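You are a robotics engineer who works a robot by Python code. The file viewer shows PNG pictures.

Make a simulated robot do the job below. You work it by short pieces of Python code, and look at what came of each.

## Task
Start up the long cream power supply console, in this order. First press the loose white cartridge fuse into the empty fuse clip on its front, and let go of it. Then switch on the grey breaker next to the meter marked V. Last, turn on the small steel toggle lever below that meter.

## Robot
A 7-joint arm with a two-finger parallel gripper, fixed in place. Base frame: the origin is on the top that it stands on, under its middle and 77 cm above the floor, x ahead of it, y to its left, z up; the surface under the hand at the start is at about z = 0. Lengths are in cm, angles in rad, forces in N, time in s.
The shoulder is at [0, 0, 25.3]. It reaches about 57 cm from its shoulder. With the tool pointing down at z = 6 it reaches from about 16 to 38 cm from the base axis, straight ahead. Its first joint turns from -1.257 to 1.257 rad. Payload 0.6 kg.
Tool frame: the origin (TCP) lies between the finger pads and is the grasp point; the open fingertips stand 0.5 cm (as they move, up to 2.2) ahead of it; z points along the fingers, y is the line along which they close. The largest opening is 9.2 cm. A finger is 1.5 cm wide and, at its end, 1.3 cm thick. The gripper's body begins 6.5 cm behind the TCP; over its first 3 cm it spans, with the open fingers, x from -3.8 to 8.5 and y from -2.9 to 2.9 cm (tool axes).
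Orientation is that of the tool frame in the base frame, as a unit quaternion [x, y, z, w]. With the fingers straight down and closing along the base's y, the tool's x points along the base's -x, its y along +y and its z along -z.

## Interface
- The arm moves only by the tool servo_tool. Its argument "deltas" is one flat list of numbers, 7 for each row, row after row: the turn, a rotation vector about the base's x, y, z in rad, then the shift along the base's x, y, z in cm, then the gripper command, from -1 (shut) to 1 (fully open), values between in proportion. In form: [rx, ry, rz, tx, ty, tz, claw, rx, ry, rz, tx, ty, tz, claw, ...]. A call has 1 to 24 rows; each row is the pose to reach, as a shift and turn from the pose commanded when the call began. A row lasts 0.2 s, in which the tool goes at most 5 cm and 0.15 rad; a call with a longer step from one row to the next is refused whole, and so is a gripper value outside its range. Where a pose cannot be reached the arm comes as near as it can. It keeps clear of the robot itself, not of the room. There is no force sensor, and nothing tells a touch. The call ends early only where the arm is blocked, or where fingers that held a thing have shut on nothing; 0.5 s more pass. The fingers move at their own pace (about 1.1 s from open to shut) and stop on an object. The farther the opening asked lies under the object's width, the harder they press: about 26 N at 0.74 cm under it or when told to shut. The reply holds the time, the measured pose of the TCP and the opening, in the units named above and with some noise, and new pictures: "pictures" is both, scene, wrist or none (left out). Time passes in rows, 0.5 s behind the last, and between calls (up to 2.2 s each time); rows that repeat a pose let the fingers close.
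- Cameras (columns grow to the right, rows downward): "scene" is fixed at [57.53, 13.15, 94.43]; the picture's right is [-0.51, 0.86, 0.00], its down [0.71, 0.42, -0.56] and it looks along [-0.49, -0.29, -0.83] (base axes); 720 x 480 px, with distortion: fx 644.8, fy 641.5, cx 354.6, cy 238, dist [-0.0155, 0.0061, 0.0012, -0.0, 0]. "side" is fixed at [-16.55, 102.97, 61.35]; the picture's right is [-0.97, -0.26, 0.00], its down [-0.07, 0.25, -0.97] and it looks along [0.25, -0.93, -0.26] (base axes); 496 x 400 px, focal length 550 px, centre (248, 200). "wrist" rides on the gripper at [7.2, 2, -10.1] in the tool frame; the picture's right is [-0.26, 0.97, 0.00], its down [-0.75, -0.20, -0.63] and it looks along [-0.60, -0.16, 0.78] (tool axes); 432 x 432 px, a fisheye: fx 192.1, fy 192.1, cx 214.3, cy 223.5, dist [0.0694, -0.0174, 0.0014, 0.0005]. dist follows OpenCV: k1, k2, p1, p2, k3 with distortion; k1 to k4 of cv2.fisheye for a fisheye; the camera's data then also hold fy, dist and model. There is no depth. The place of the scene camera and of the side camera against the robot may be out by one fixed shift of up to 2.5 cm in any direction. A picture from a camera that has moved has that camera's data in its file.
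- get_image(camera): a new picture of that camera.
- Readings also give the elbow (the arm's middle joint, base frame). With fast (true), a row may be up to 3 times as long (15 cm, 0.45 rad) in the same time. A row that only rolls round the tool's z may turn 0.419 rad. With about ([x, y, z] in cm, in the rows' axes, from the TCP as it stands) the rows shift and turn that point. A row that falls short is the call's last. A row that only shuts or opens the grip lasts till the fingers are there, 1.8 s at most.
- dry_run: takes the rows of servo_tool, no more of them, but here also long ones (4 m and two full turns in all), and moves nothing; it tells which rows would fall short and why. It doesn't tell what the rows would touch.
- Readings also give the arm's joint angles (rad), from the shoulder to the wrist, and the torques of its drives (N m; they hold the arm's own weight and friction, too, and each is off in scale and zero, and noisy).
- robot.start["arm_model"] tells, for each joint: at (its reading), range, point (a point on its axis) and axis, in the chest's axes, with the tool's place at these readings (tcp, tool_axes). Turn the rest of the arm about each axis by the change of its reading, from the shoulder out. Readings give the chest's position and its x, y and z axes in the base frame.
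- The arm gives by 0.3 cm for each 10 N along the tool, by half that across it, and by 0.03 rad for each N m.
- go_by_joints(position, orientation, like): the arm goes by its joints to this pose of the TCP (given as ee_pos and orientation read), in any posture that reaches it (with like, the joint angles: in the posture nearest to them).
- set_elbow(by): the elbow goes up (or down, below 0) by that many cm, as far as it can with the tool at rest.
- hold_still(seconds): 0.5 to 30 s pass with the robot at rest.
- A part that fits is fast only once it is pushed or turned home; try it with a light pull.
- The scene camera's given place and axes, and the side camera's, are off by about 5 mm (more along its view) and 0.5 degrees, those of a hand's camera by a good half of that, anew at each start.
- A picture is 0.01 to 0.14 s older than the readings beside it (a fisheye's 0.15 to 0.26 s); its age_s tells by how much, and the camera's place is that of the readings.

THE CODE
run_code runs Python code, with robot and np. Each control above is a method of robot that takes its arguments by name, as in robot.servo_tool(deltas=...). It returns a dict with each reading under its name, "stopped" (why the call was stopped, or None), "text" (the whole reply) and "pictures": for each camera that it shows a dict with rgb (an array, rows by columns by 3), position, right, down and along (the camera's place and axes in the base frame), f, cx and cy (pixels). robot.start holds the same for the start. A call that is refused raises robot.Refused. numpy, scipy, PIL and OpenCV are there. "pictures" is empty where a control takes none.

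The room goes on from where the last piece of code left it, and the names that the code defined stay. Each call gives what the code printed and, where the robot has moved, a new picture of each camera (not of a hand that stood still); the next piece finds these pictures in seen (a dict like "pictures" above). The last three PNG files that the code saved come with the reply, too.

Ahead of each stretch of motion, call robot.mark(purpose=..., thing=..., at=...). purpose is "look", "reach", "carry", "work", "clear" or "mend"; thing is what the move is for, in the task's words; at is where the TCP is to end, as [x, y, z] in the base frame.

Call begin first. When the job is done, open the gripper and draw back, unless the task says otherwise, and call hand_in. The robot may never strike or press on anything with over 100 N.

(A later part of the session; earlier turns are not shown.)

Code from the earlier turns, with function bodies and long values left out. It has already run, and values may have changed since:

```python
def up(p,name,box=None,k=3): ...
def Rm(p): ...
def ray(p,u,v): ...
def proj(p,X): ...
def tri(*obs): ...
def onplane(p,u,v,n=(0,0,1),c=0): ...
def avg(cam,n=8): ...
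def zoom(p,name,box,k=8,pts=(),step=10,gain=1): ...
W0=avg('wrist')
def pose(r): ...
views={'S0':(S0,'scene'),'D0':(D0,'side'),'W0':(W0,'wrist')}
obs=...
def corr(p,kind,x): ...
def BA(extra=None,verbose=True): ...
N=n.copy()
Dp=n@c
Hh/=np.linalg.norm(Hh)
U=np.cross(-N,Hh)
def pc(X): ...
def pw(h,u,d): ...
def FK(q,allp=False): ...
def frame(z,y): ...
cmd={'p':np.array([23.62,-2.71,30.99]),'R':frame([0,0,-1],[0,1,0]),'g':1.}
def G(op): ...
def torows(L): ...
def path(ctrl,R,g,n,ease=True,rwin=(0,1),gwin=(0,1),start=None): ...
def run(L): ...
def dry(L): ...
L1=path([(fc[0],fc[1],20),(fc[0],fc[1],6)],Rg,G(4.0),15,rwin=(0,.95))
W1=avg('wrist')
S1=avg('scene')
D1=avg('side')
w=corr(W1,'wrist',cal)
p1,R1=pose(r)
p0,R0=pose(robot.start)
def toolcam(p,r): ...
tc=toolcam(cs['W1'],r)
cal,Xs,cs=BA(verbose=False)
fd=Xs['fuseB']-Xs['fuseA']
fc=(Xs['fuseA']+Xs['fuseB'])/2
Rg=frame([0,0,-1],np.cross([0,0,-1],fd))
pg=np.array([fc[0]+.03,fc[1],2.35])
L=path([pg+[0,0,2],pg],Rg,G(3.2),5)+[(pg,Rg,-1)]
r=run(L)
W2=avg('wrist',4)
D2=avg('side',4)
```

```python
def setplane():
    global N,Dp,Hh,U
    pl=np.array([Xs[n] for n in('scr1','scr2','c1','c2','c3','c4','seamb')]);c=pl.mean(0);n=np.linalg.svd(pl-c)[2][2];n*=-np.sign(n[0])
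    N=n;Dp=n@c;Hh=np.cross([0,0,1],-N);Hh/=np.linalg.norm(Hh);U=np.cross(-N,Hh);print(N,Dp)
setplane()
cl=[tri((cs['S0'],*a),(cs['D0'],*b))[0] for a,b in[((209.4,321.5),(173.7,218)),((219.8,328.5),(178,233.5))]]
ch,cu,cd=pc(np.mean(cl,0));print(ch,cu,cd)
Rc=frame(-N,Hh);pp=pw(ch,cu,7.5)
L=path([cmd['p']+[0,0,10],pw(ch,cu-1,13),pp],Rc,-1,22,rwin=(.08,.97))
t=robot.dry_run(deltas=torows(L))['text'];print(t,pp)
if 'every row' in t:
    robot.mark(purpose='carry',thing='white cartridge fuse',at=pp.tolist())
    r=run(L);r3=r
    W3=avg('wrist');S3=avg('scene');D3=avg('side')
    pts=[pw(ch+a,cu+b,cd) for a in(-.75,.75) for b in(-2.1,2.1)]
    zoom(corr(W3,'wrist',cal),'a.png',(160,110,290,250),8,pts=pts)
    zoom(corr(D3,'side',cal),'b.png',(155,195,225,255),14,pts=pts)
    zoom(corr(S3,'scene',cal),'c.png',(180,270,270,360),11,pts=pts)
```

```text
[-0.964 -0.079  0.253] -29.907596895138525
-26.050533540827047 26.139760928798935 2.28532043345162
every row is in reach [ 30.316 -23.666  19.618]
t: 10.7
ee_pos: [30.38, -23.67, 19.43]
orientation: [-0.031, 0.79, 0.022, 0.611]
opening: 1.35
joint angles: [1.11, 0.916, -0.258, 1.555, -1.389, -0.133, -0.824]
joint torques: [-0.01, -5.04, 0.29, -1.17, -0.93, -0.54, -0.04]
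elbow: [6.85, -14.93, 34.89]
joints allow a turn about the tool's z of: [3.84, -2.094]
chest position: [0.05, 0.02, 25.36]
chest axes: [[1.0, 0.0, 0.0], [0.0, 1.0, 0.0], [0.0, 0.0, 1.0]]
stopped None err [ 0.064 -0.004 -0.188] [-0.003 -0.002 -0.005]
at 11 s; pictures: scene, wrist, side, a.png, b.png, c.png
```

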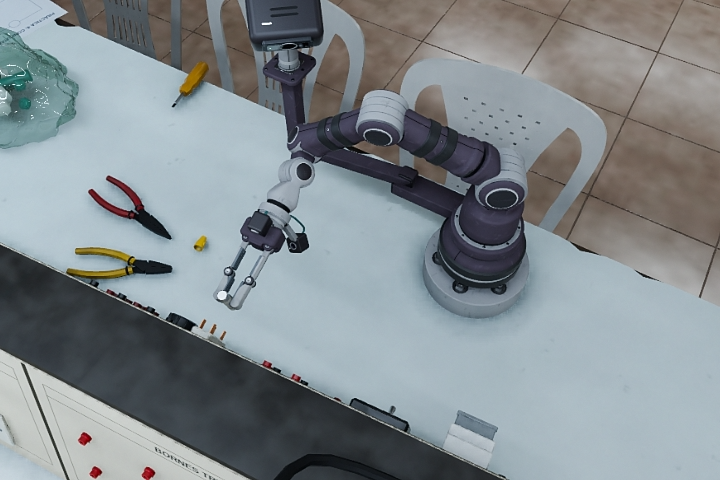

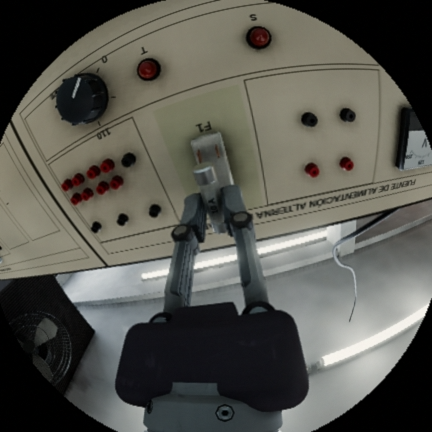

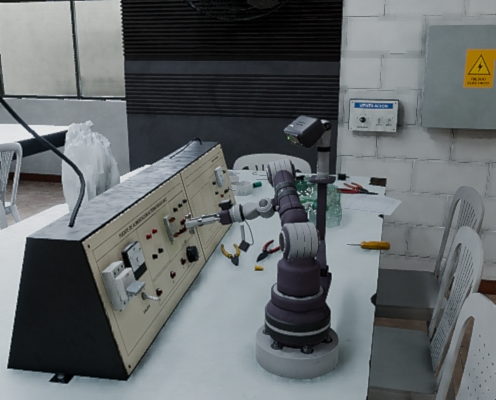

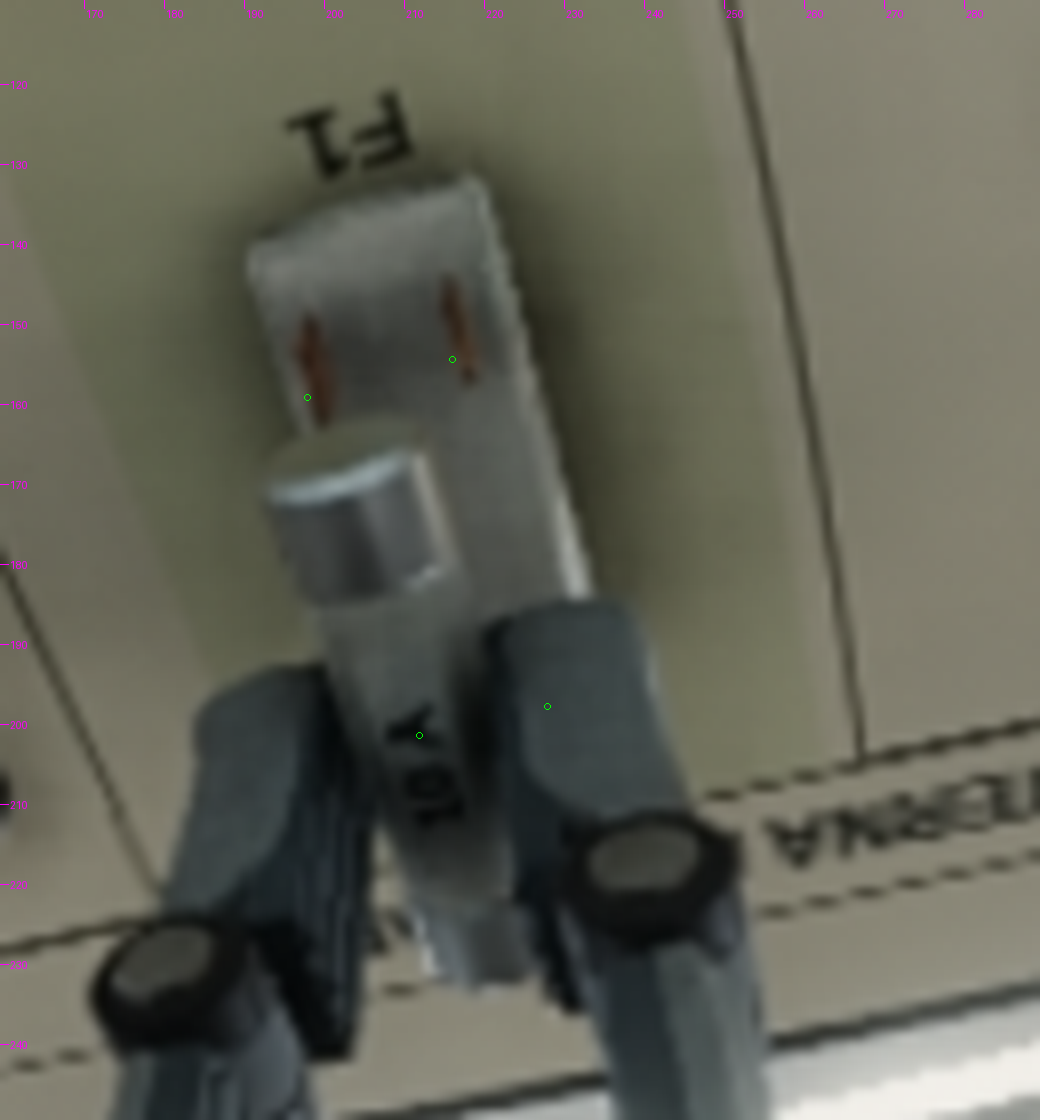

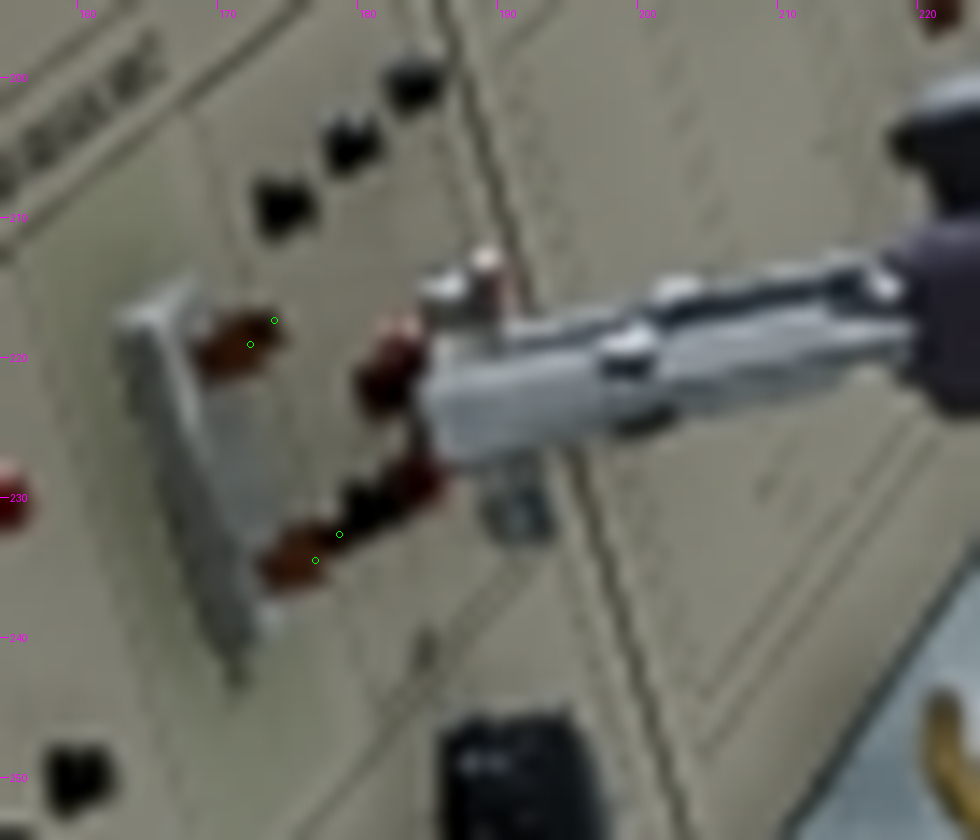

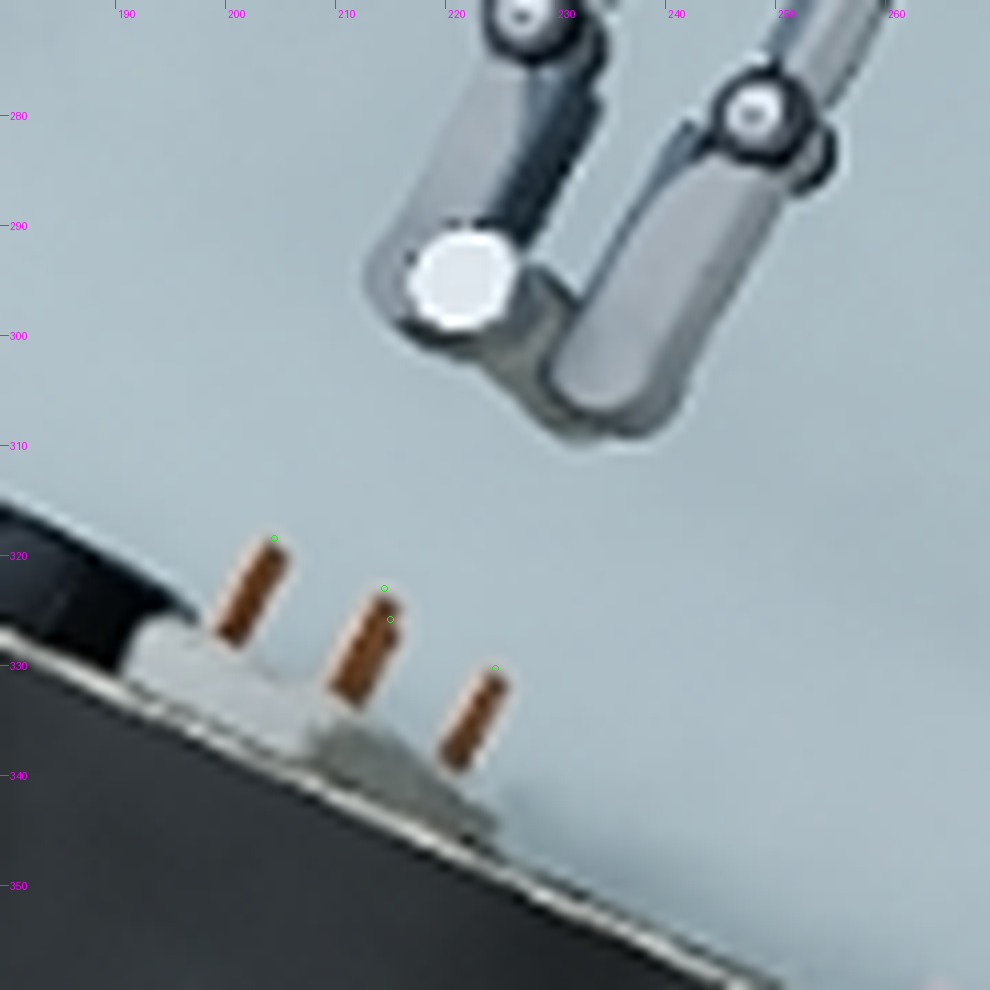

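```python
w=corr(W3,'wrist',cal)
zoom(w,'a.png',(230,10,420,200),6,pts=[Xs[k] for k in('red1','red2','blk1','blk2','lamp2','c4')])
zoom(w,'b.png',(50,40,250,250),5,pts=[Xs[k] for k in('lamp3',)])
zoom(w,'c.png',(180,120,240,190),16,gain=1.8,step=5)
```

```text
at 11 s; pictures: a.png, b.png, c.png
```

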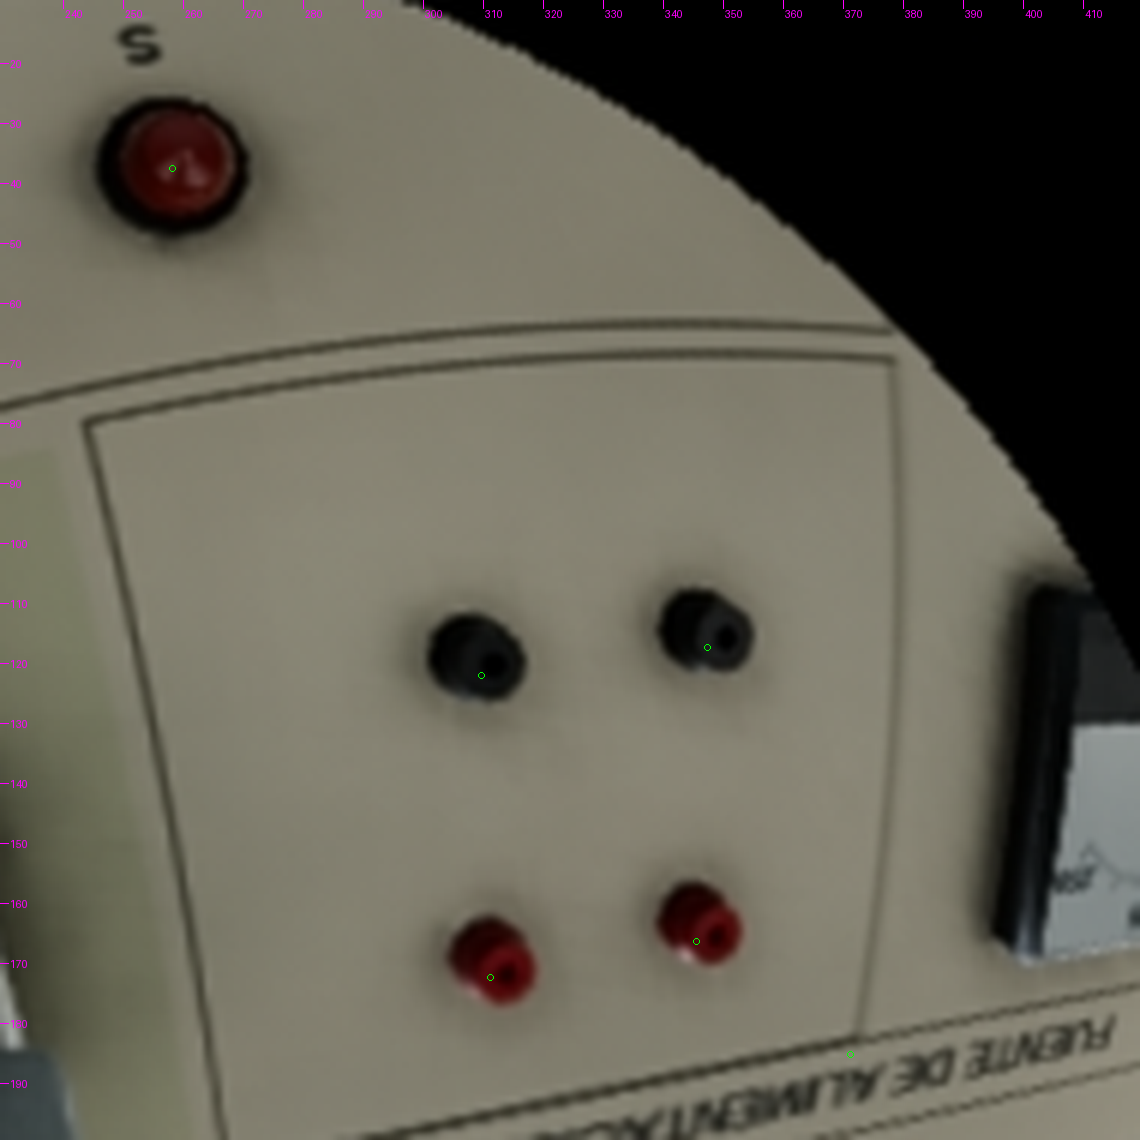

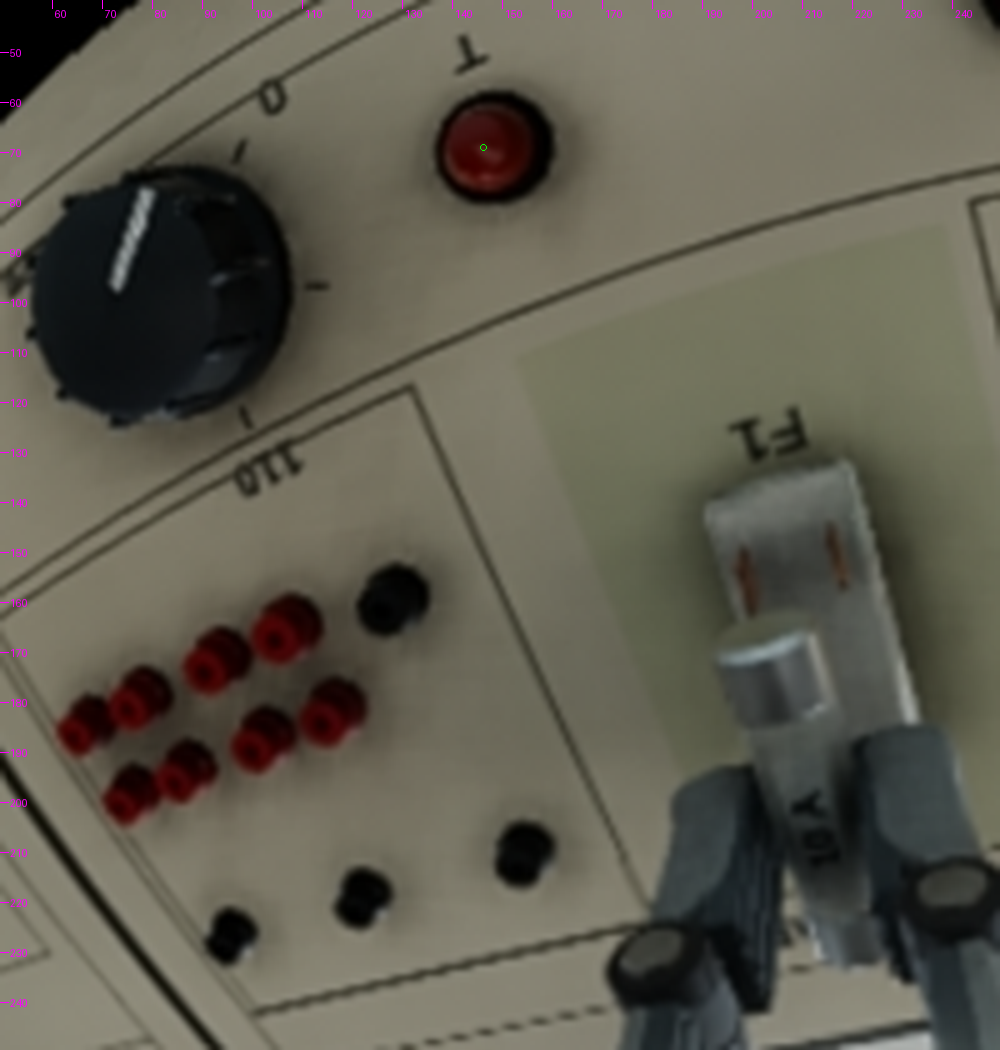

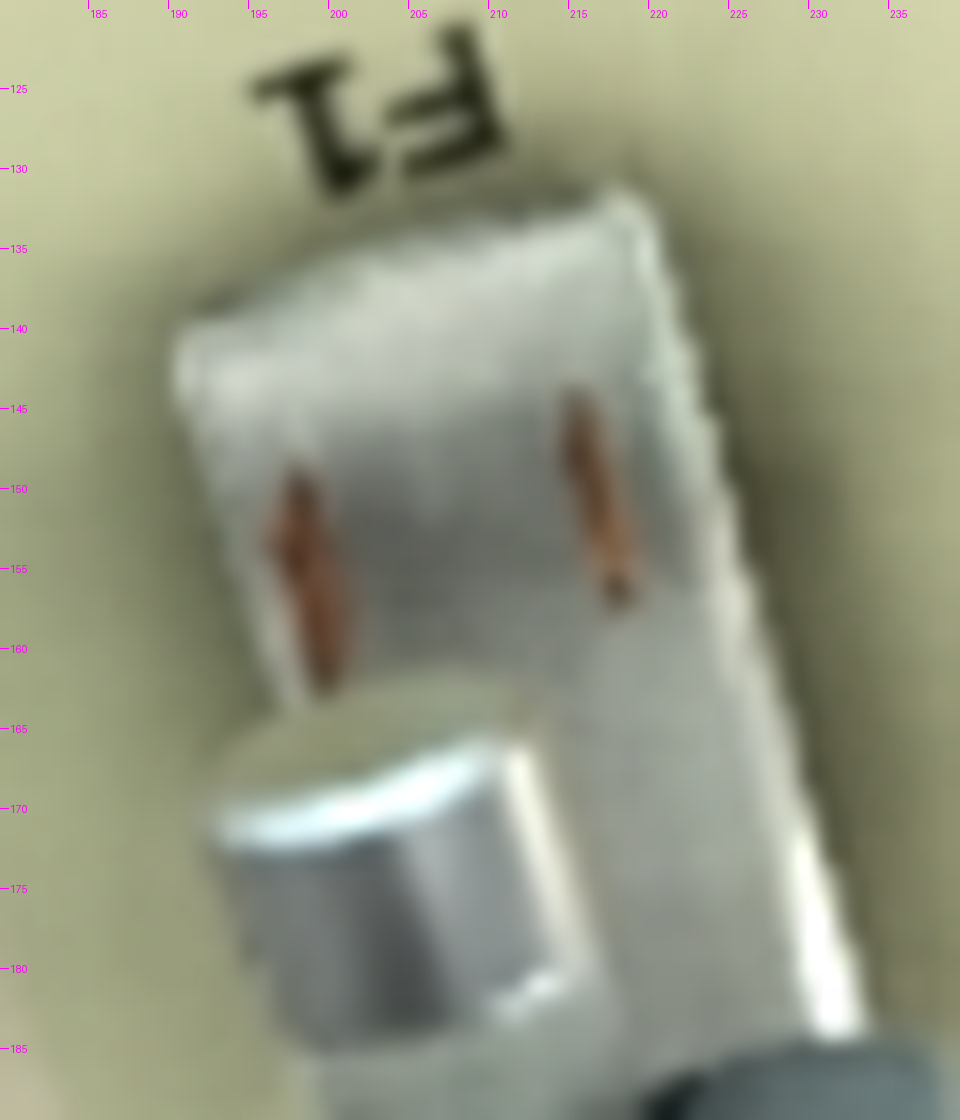

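```python
views.update({'W3':(W3,'wrist'),'S3':(S3,'scene'),'D3':(D3,'side'),'W2':(W2,'wrist')})
for k,uv in dict(red1=(346,163.2),red2=(311.4,169.4),blk1=(347,114.4),blk2=(308.8,118.9),lamp2=(258.4,36.8),lamp3=(148.2,68.8),c4=(372.2,182.8)).items():obs[k]['W3']=uv
obs['loR']={'S0':(215,326.3),'W3':(198.5,157.5),'D0':(178.7,232.7)}
obs['loL']={'S0':(224.6,331),'W3':(217.1,152.5),'D0':(177.2,234.4)}
obs['upR']={'S0':(204.5,319),'D0':(174.4,217.6)}
obs['upL']={'S0':(214.6,323.8),'D0':(172.8,219.2)}
obs['hT']={'S3':(221.6,294.8),'D3':(187,215),'W3':(220.3,228.5)}
obs['hB']={'S3':(232,305),'D3':(191.7,232.5),'W3':(202.5,166.8)}
obs['fuseA']['W2']=(220.3,228.5);obs['fuseB']['W2']=(202.5,166.8)
obs['c5']={'W3':(378.6,69.3),'D0':(151.8,280.7),'W0':(213.8,199)}
obs['c6']={'W3':(267.3,204.7),'D0':(155.3,212.5),'W0':(147,279)}
obs['b3']={'W3':(128.2,159.4),'W0':(104.8,246.7),'D0':(181,230.7)}
obs['b4']={'W3':(154.4,210.2),'W0':(98.7,273.2),'D3':(174.7,209.3)}
obs['b5']={'W3':(122.2,219),'W0':(85.7,276),'D3':(179.5,205)}
cal,Xs,cs=BA();setplane()
for k in('loR','loL','upR','upL','hT','hB','c4','c5','c6','red1','red2','blk1','blk2','b3','b4','b5'):print(k,pc(Xs[k]))
p3,R3=pose(r3);print(pc(p3),[R3.T@(Xs[k]-p3) for k in('hT','hB')])
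for uv in[(200.3,328),(210.3,333)]:print(pc(onplane(cs['S0'],*uv,U,pc(Xs['upR'])[1])))
```

```text
[ 0.762 -1.453 -0.733]
[-0.222  0.351 -0.12   0.001  0.001 -0.003]
[ 0.313 -0.05  -0.099  0.    -0.004  0.   ]
[ 0.113  0.067  0.508 -0.004 -0.     0.001]
36.469732767156074
fuseA [ 14.57 -17.11   0.67] {'S0': [-0.1, -0.4], 'W0': [0.3, -0.0], 'D0': [-0.2, -0.2], 'W1': [-1.5, 1.0], 'W2': [0.7, -0.9]}
fuseB [ 14.66 -12.03   0.69] {'S0': [-0.2, 0.2], 'W0': [-0.9, -0.3], 'D0': [-0.2, -0.1], 'W1': [-0.1, -0.1], 'W2': [0.0, -0.0]}
ycap [ 18.53 -43.14   0.6 ] {'S0': [0.1, -0.2], 'W0': [-0.2, 0.2], 'D0': [-0.4, 0.4]}
rtip [ 20.31 -48.26   0.5 ] {'S0': [0.1, -0.1], 'W0': [-0.2, 0.2], 'D0': [-0.1, 0.4]}
ytip [ 25.18 -44.11   0.45] {'S0': [0.1, 0.2], 'W0': [-0.5, 0.4], 'D0': [0.5, 0.5], 'W1': [0.2, 0.2]}
togtip [30.56  0.85  9.38] {'S0': [-0.2, -0.4], 'W0': [0.3, 0.1], 'D0': [-0.1, 0.3]}
togbase [33.4   1.11  9.96] {'W0': [0.0, 0.1], 'D0': [0.1, 0.1]}
red1 [36.64 -9.69 19.7 ] {'S0': [0.1, 0.4], 'W0': [0.0, -0.7], 'D0': [0.2, 0.2], 'W3': [-0.2, 0.7]}
red2 [ 36.98 -13.69  19.71] {'S0': [-0.0, 0.4], 'W0': [0.1, -0.6], 'D0': [0.3, 0.2], 'W3': [-0.1, 0.5]}
blk1 [35.37 -9.83 14.81] {'S0': [-0.4, 0.3], 'W0': [0.0, -0.4], 'D0': [0.4, 0.1], 'W3': [0.1, 0.2]}
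blk2 [ 35.68 -13.84  14.85] {'S0': [-0.5, 0.4], 'W0': [-0.1, -0.3], 'D0': [0.4, 0.1], 'W3': [0.2, 0.2]}
lamp1 [33.27 -6.48  7.54] {'W0': [0.0, 0.0], 'D0': [0.0, 0.0]}
lamp2 [ 34.22 -17.02   7.64] {'W0': [-0.2, 0.4], 'D0': [-0.2, -0.3], 'W3': [0.1, -0.2]}
lamp3 [ 34.84 -25.86   7.79] {'W0': [0.3, 0.1], 'D0': [0.0, -0.4], 'W1': [0.6, 0.4], 'W3': [-0.2, -0.8]}
scr1 [36.68 16.02 26.26] {'W0': [-0.0, -0.1], 'D0': [-0.1, -0.2]}
scr2 [30.16 15.4   1.83] {'W0': [0.0, 0.1], 'D0': [0.1, 0.0]}
c1 [36.56 15.2  25.04] {'W0': [-0.1, -0.3], 'D0': [-0.2, -0.3]}
c2 [30.71 14.68  3.65] {'W0': [0.0, 0.1], 'D0': [0.1, 0.0]}
c3 [35.89 15.08 22.9 ] {'W0': [-0.0, -0.1], 'D0': [-0.1, -0.1]}
c4 [37.47 -5.16 22.77] {'W0': [0.3, -1.0], 'D0': [-0.1, -0.0], 'W3': [-0.4, 0.3]}
seamb [ 34.78 -44.03   0.91] {'W0': [-0.3, -0.1], 'D0': [0.2, -0.1], 'W1': [0.2, -0.3]}
cornb [29.86 17.26  0.01] {'W0': [0.0, 0.1], 'D0': [0.1, 0.0]}
brkL [28.8  13.92 16.6 ] {'S0': [0.3, -0.1], 'W0': [-0.3, 0.4], 'D0': [0.1, 0.1]}
brkR [29.16  8.89 16.52] {'S0': [-0.1, -0.1], 'W0': [0.2, 0.4], 'D0': [0.3, 0.5]}
V [34.42  1.27 18.31] {'W0': [0.0, 0.1], 'D0': [0.1, 0.1]}
loR [ 34.94 -23.96  16.09] {'S0': [-0.0, -0.0], 'W3': [0.0, -0.0], 'D0': [-0.0, -0.1]}
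loL [ 34.83 -22.43  16.08] {'S0': [0.1, -0.1], 'W3': [-0.1, 0.1], 'D0': [-0.3, 0.1]}
upR [ 35.99 -23.93  20.04] {'S0': [-0.0, -0.1], 'D0': [-0.1, 0.1]}
upL [ 35.87 -22.41  20.04] {'S0': [-0.0, -0.2], 'D0': [-0.3, 0.2]}
hT [ 32.44 -23.58  21.43] {'S3': [0.0, -1.0], 'D3': [-0.3, -1.2], 'W3': [0.0, -0.4]}
hB [ 31.33 -23.59  16.56] {'S3': [0.8, 0.2], 'D3': [-0.3, -0.0], 'W3': [-0.2, 0.1]}
c5 [34.28 -5.57 10.56] {'W3': [-0.1, -0.0], 'D0': [0.5, -0.2], 'W0': [0.5, 0.0]}
c6 [ 38.72 -18.38  22.86] {'W3': [0.1, -0.2], 'D0': [-0.3, -0.3], 'W0': [-0.5, -0.0]}
b3 [ 36.88 -30.58  14.36] {'W3': [-0.1, 0.1], 'W0': [0.5, 0.0], 'D0': [0.2, -0.0]}
b4 [ 38.49 -30.45  20.3 ] {'W3': [-0.1, 0.2], 'W0': [0.6, -0.1], 'D3': [0.0, -0.1]}
b5 [ 38.84 -34.84  20.33] {'W3': [-0.1, 0.1], 'W0': [0.4, -0.1], 'D3': [0.0, -0.2]}
[-0.962 -0.079  0.261] -29.75734856119352
loR [-26.723  24.103   2.218]
loL [-25.19   24.101   2.197]
upR [-26.782  28.191   2.232]
upL [-25.26   28.191   2.225]
hT [-26.148  28.614   5.978]
hB [-26.061  23.627   5.779]
c4 [-8.19  31.606  0.039]
c5 [-8.343 18.982 -0.033]
c6 [-21.471  31.743  -0.092]
red1 [-12.639  28.337   0.396]
red2 [-16.655  28.349   0.386]
blk1 [-12.68   23.278   0.354]
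blk2 [-16.697  23.308   0.383]
b3 [-33.48   22.8     0.414]
b4 [-33.481  28.956   0.406]
b5 [-37.884  28.98    0.422]
[-26.065  26.148   7.451] [array([-2.452, -0.077,  1.496]), array([2.537, 0.019, 1.648])]
[-26.704  28.191   0.988]
[-25.181  28.191   0.946]
at 11 s; pictures: none, as the robot has not moved
```

```python
c0=pc(cmd['p']);print(c0)
hh,uu=c0[0]+.11,c0[1]+.03
Rc=frame(-N,Hh)
L=path([pw(hh,uu,5.8),pw(hh,uu,4.65)],Rc,-1,5)
t=robot.dry_run(deltas=torows(L+[(pw(hh,uu,2.5),Rc,-1)]))['text'];print(t)
if 'every row' in t:
    robot.mark(purpose='carry',thing='white cartridge fuse',at=pw(hh,uu,4.65).tolist())
    r=run(L);r4=r;print(pc(r['ee_pos']))
    W4=avg('wrist');S4=avg('scene');D4=avg('side')
    pts=[Xs[k] for k in('loR','loL','upR','upL')]+[pw(-25.99,26.15+b,3.05) for b in(-2.55,2.55)]
    zoom(corr(W4,'wrist',cal),'a.png',(170,135,270,250),9,pts=pts,gain=1.6)
    zoom(corr(D4,'side',cal),'b.png',(155,195,225,255),14,pts=pts)
    zoom(corr(S4,'scene',cal),'c.png',(185,290,245,350),16,pts=pts)
```

```text
[-26.056  26.314   7.561]
every row is in reach
t: 12.2
ee_pos: [33.03, -23.3, 18.84]
orientation: [-0.032, 0.794, 0.027, 0.606]
opening: 1.35
joint angles: [1.038, 0.956, -0.215, 1.468, -1.285, -0.168, -0.744]
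joint torques: [-0.33, -4.96, 0.4, -1.78, -0.71, -0.47, 0.03]
elbow: [8.29, -14.72, 34.51]
joints allow a turn about the tool's z of: [3.84, -2.269]
chest position: [0.05, 0.02, 25.36]
chest axes: [[1.0, 0.0, 0.0], [0.0, 1.0, 0.0], [0.0, 0.0, 1.0]]
stopped None err [-0.086  0.027 -0.048] [0.004 0.003 0.002]
[-25.912  26.275   4.718]
at 12 s; pictures: scene, wrist, side, a.png, b.png, c.png
```

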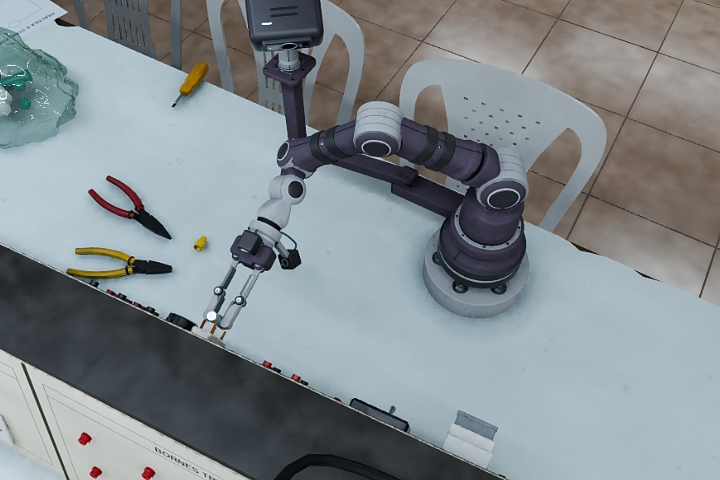

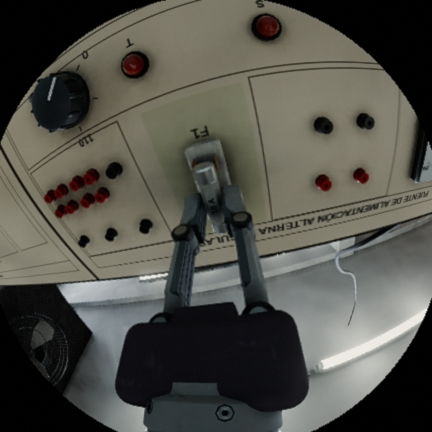

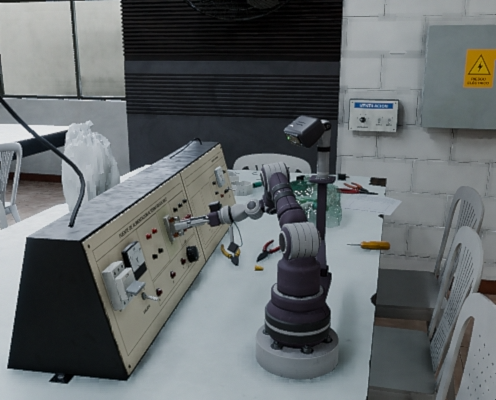

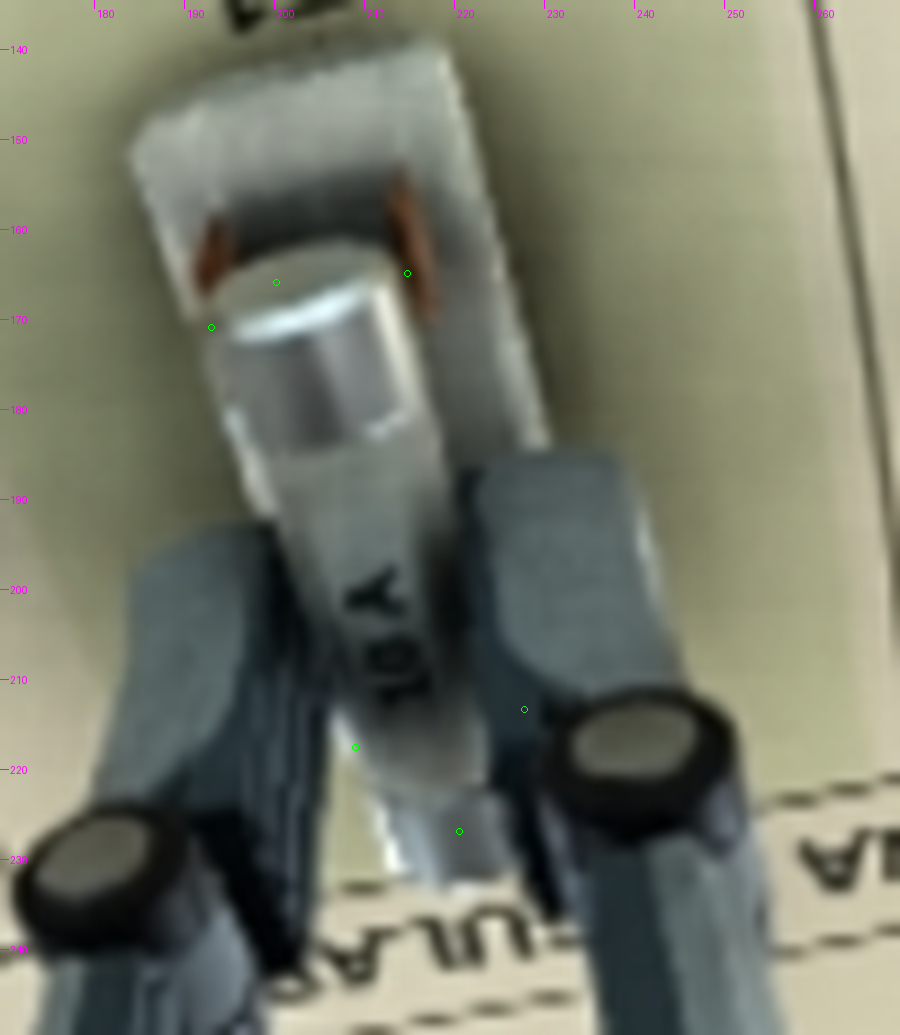

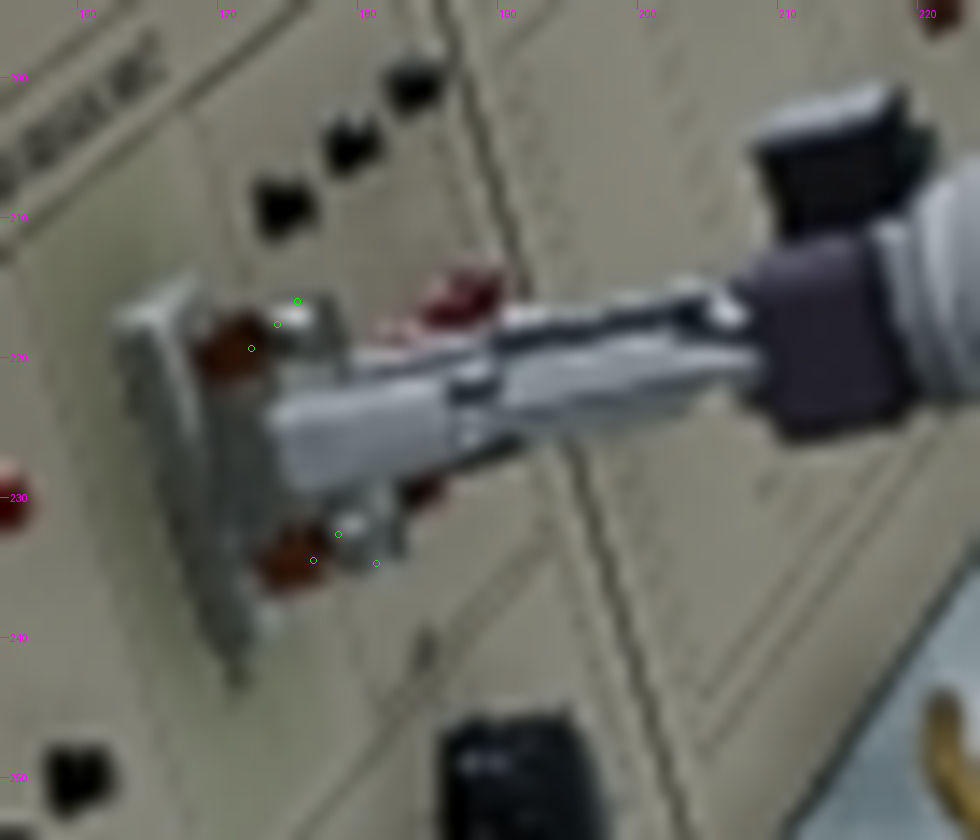

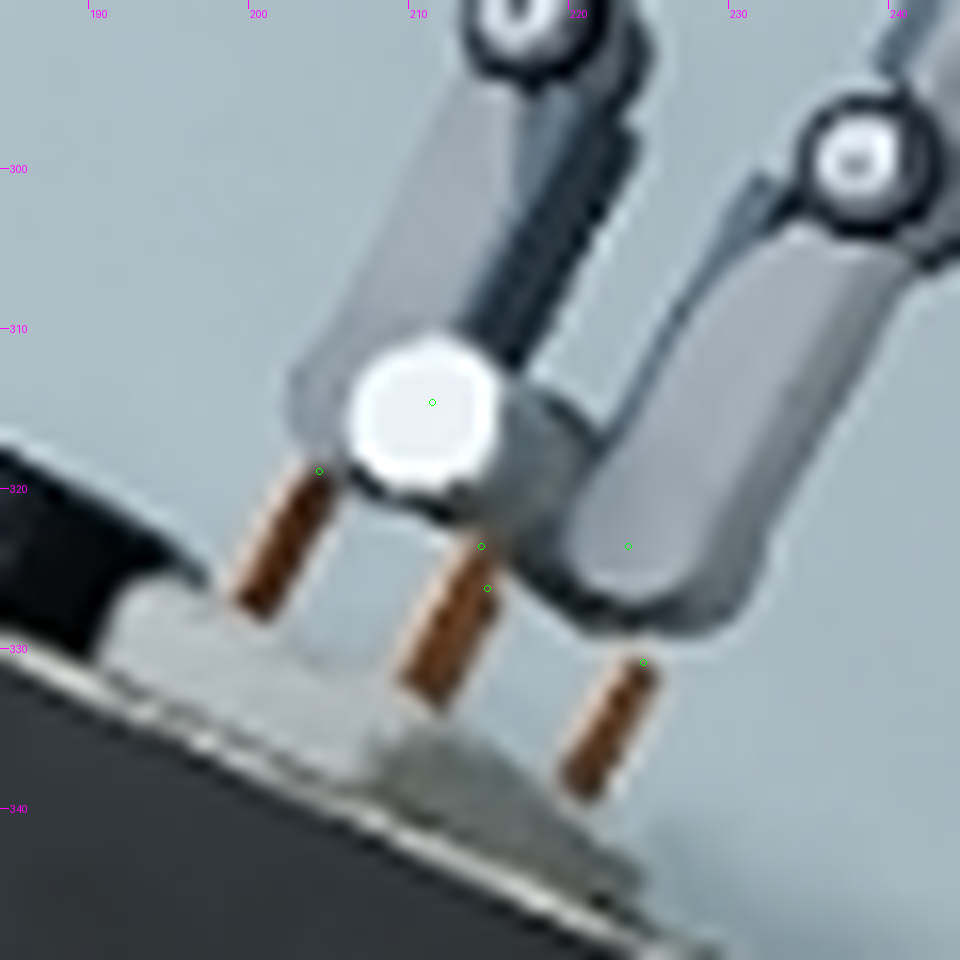

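```python
def Jac(q,off=(0,0,1.6)):
    q=np.array(q,float);J=np.zeros((3,7))
    for i in range(7):
        d=np.zeros(7);d[i]=1e-4;a,A=FK(q+d);b,B=FK(q-d);J[:,i]=((a+A@off)-(b+B@off))/2e-4/100
    return J
def force(r,ref):
    F=np.linalg.lstsq(Jac(r['joint angles']).T,np.array(r['joint torques'])-ref['joint torques'],rcond=None)[0];return np.array([F@Hh,F@U,F@N])
hh-=.04;uu-=.1
robot.mark(purpose='work',thing='white cartridge fuse into the fuse clip',at=pw(hh,uu,2.75).tolist())
r=run(path([pw(hh,uu,3.9),pw(hh,uu,2.75)],Rc,-1,8));r5=r;print(pc(r['ee_pos']),force(r,r4))
def look3():
    W,S,D=avg('wrist',5),avg('scene',5),avg('side',5)
    pts=[Xs[k] for k in('loR','loL','upR','upL')]+[pw(-25.99,26.15+b,1.6) for b in(-2.55,2.55)]
    zoom(corr(W,'wrist',cal),'a.png',(170,135,270,250),9,pts=pts,gain=1.6)
    zoom(corr(D,'side',cal),'b.png',(155,195,225,255),14,pts=pts)
    zoom(corr(S,'scene',cal),'c.png',(185,290,245,350),16,pts=pts)
    return W,S,D
W5,S5,D5=look3()
```

```text
t: 14.1
ee_pos: [34.29, -23.19, 18.53]
orientation: [-0.032, 0.794, 0.028, 0.606]
opening: 1.35
joint angles: [1.014, 0.988, -0.194, 1.412, -1.243, -0.176, -0.709]
joint torques: [-2.63, -4.05, 1.51, -2.63, 0.75, -1.17, 0.03]
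elbow: [9.14, -14.65, 34.12]
joints allow a turn about the tool's z of: [3.84, -2.443]
chest position: [0.05, 0.02, 25.36]
chest axes: [[1.0, 0.0, 0.0001], [0.0, 1.0, 0.0], [-0.0001, 0.0, 1.0]]
stopped None err [-0.631  0.029  0.233] [0.005 0.003 0.003]
[-25.905  26.306   3.416] [ -6.608  -0.635 -17.989]
at 14 s; pictures: scene, wrist, side, a.png, b.png, c.png
```

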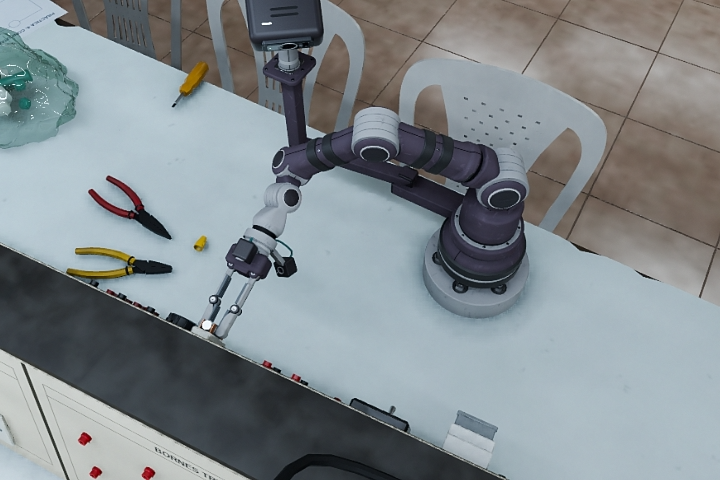

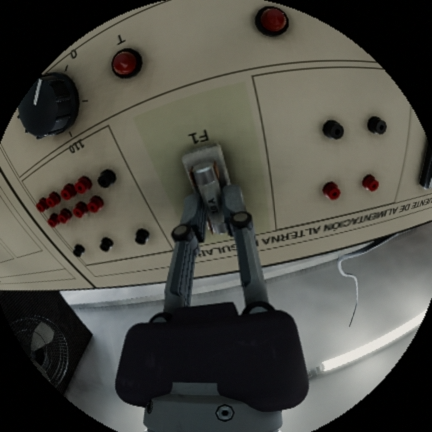

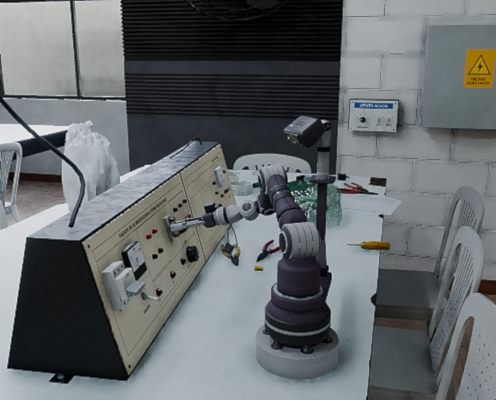

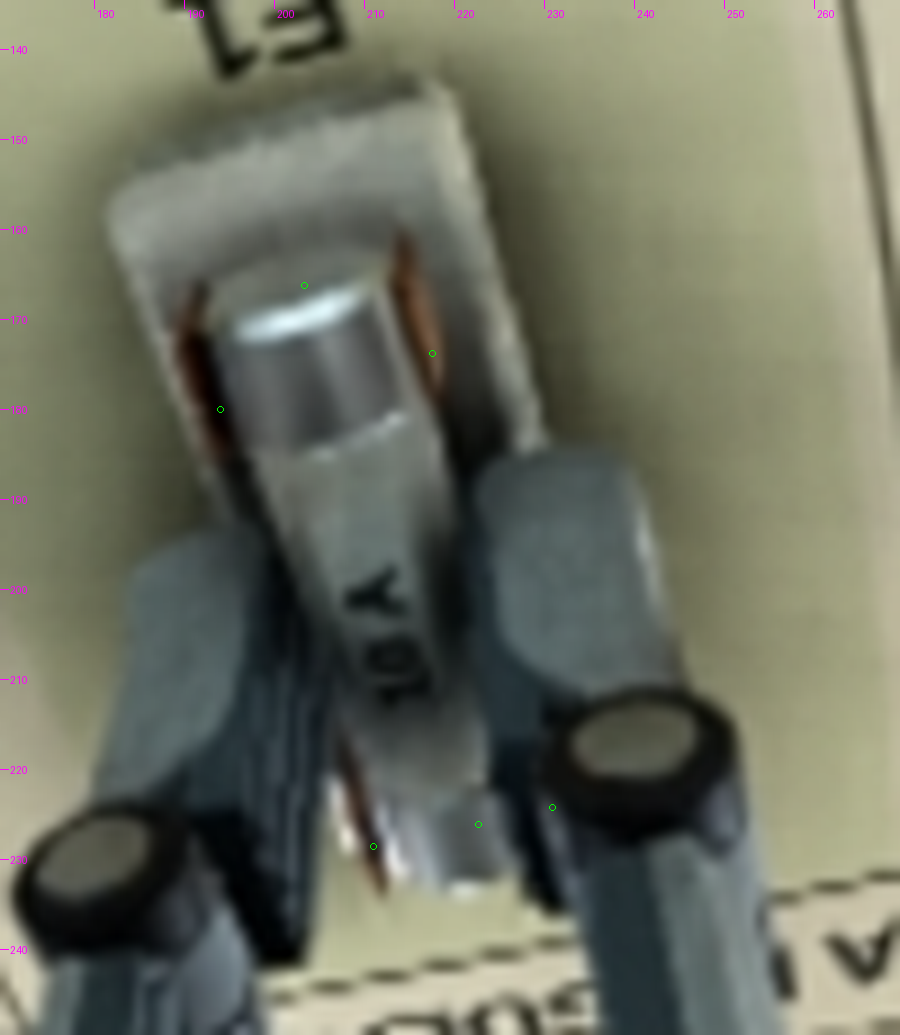

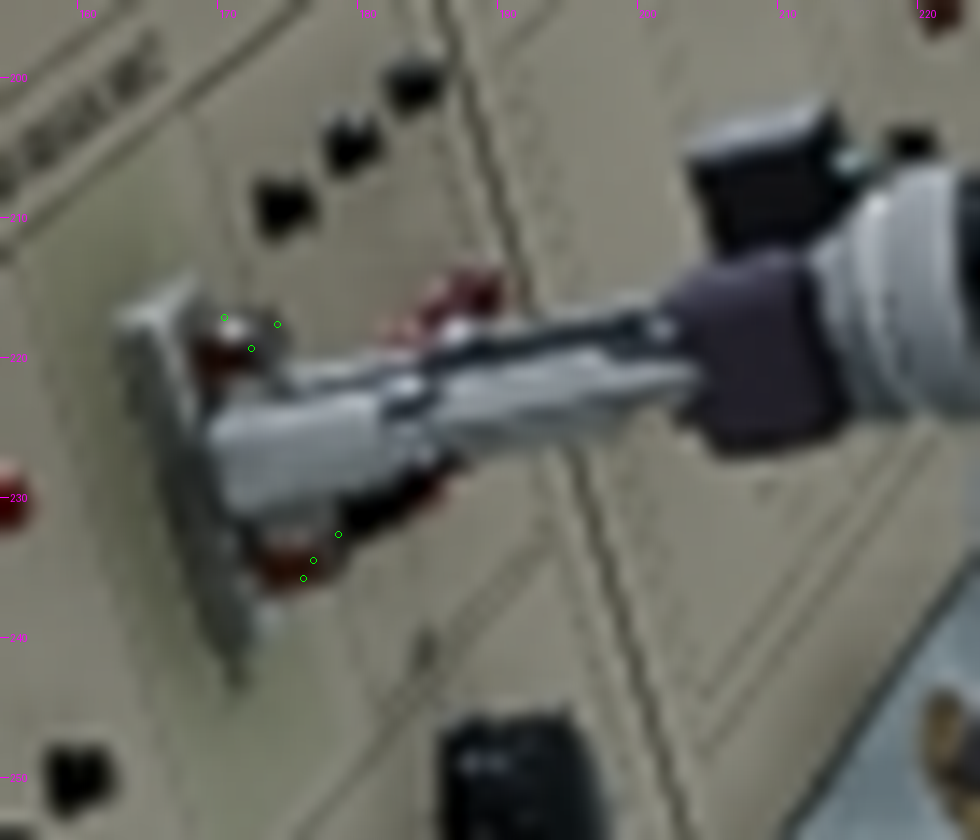

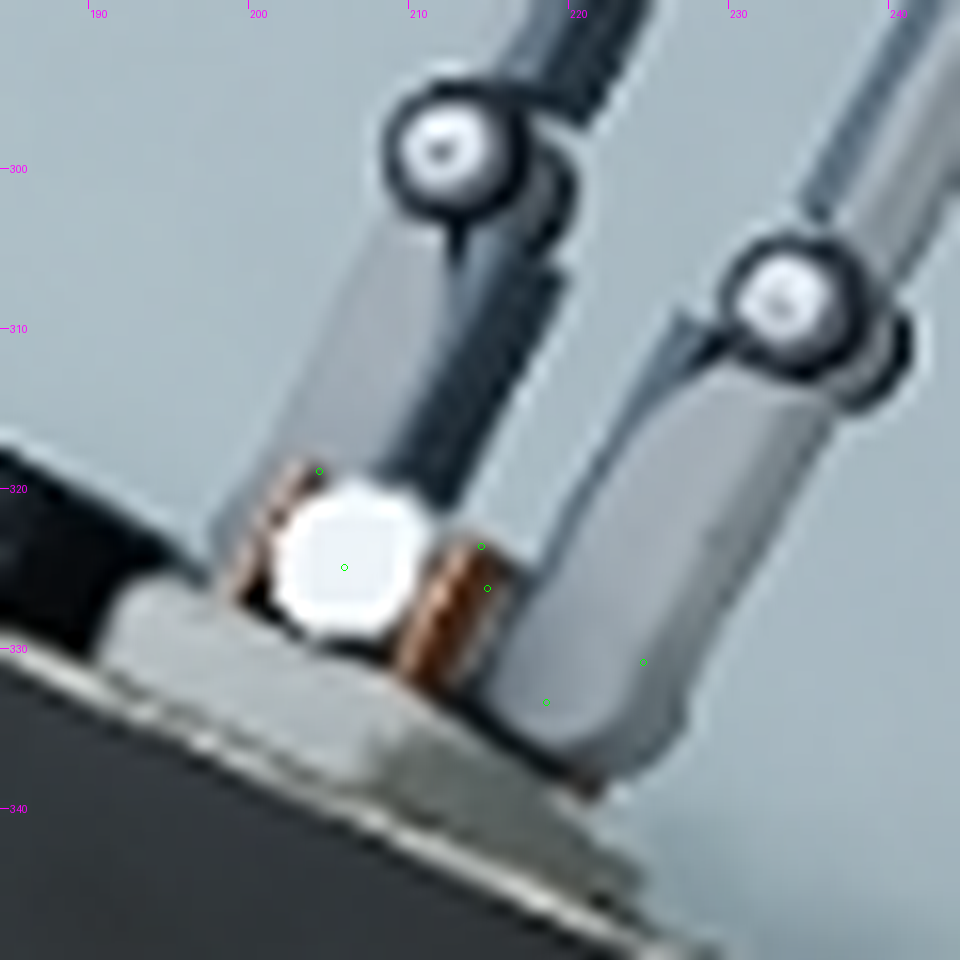

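```python
robot.mark(purpose='work',thing='white cartridge fuse into the fuse clip',at=pw(hh,uu,3.3).tolist())
hh+=.05;uu+=.03
r=run(path([pw(hh,uu,2.35)],Rc,-1,3));r6=r;print(pc(r['ee_pos']),force(r,r4))
W6,S6,D6=look3()
print(pc(W4['position']),pc(W5['position']),pc(W6['position']))
```

```text
t: 15.0
ee_pos: [34.29, -23.19, 18.53]
orientation: [-0.032, 0.793, 0.028, 0.607]
opening: 1.35
joint angles: [1.016, 0.99, -0.194, 1.41, -1.243, -0.175, -0.707]
joint torques: [-6.14, -3.6, 3.17, -2.51, 0.95, -1.39, -0.01]
elbow: [8.7, -15.08, 33.99]
joints allow a turn about the tool's z of: [3.84, -2.443]
chest position: [0.05, 0.02, 25.36]
chest axes: [[1.0, 0.0, 0.0001], [0.0, 1.0, -0.0001], [-0.0001, 0.0001, 1.0]]
stopped None err [-1.02  -0.053  0.309] [0.006 0.001 0.003]
[-25.905  26.306   3.416] [ -6.691  -0.461 -30.781]
[-23.955  19.149  14.767] [-24.116  19.005  13.577] [-24.126  19.014  13.581]
at 15 s; pictures: scene, wrist, side, a.png, b.png, c.png
```

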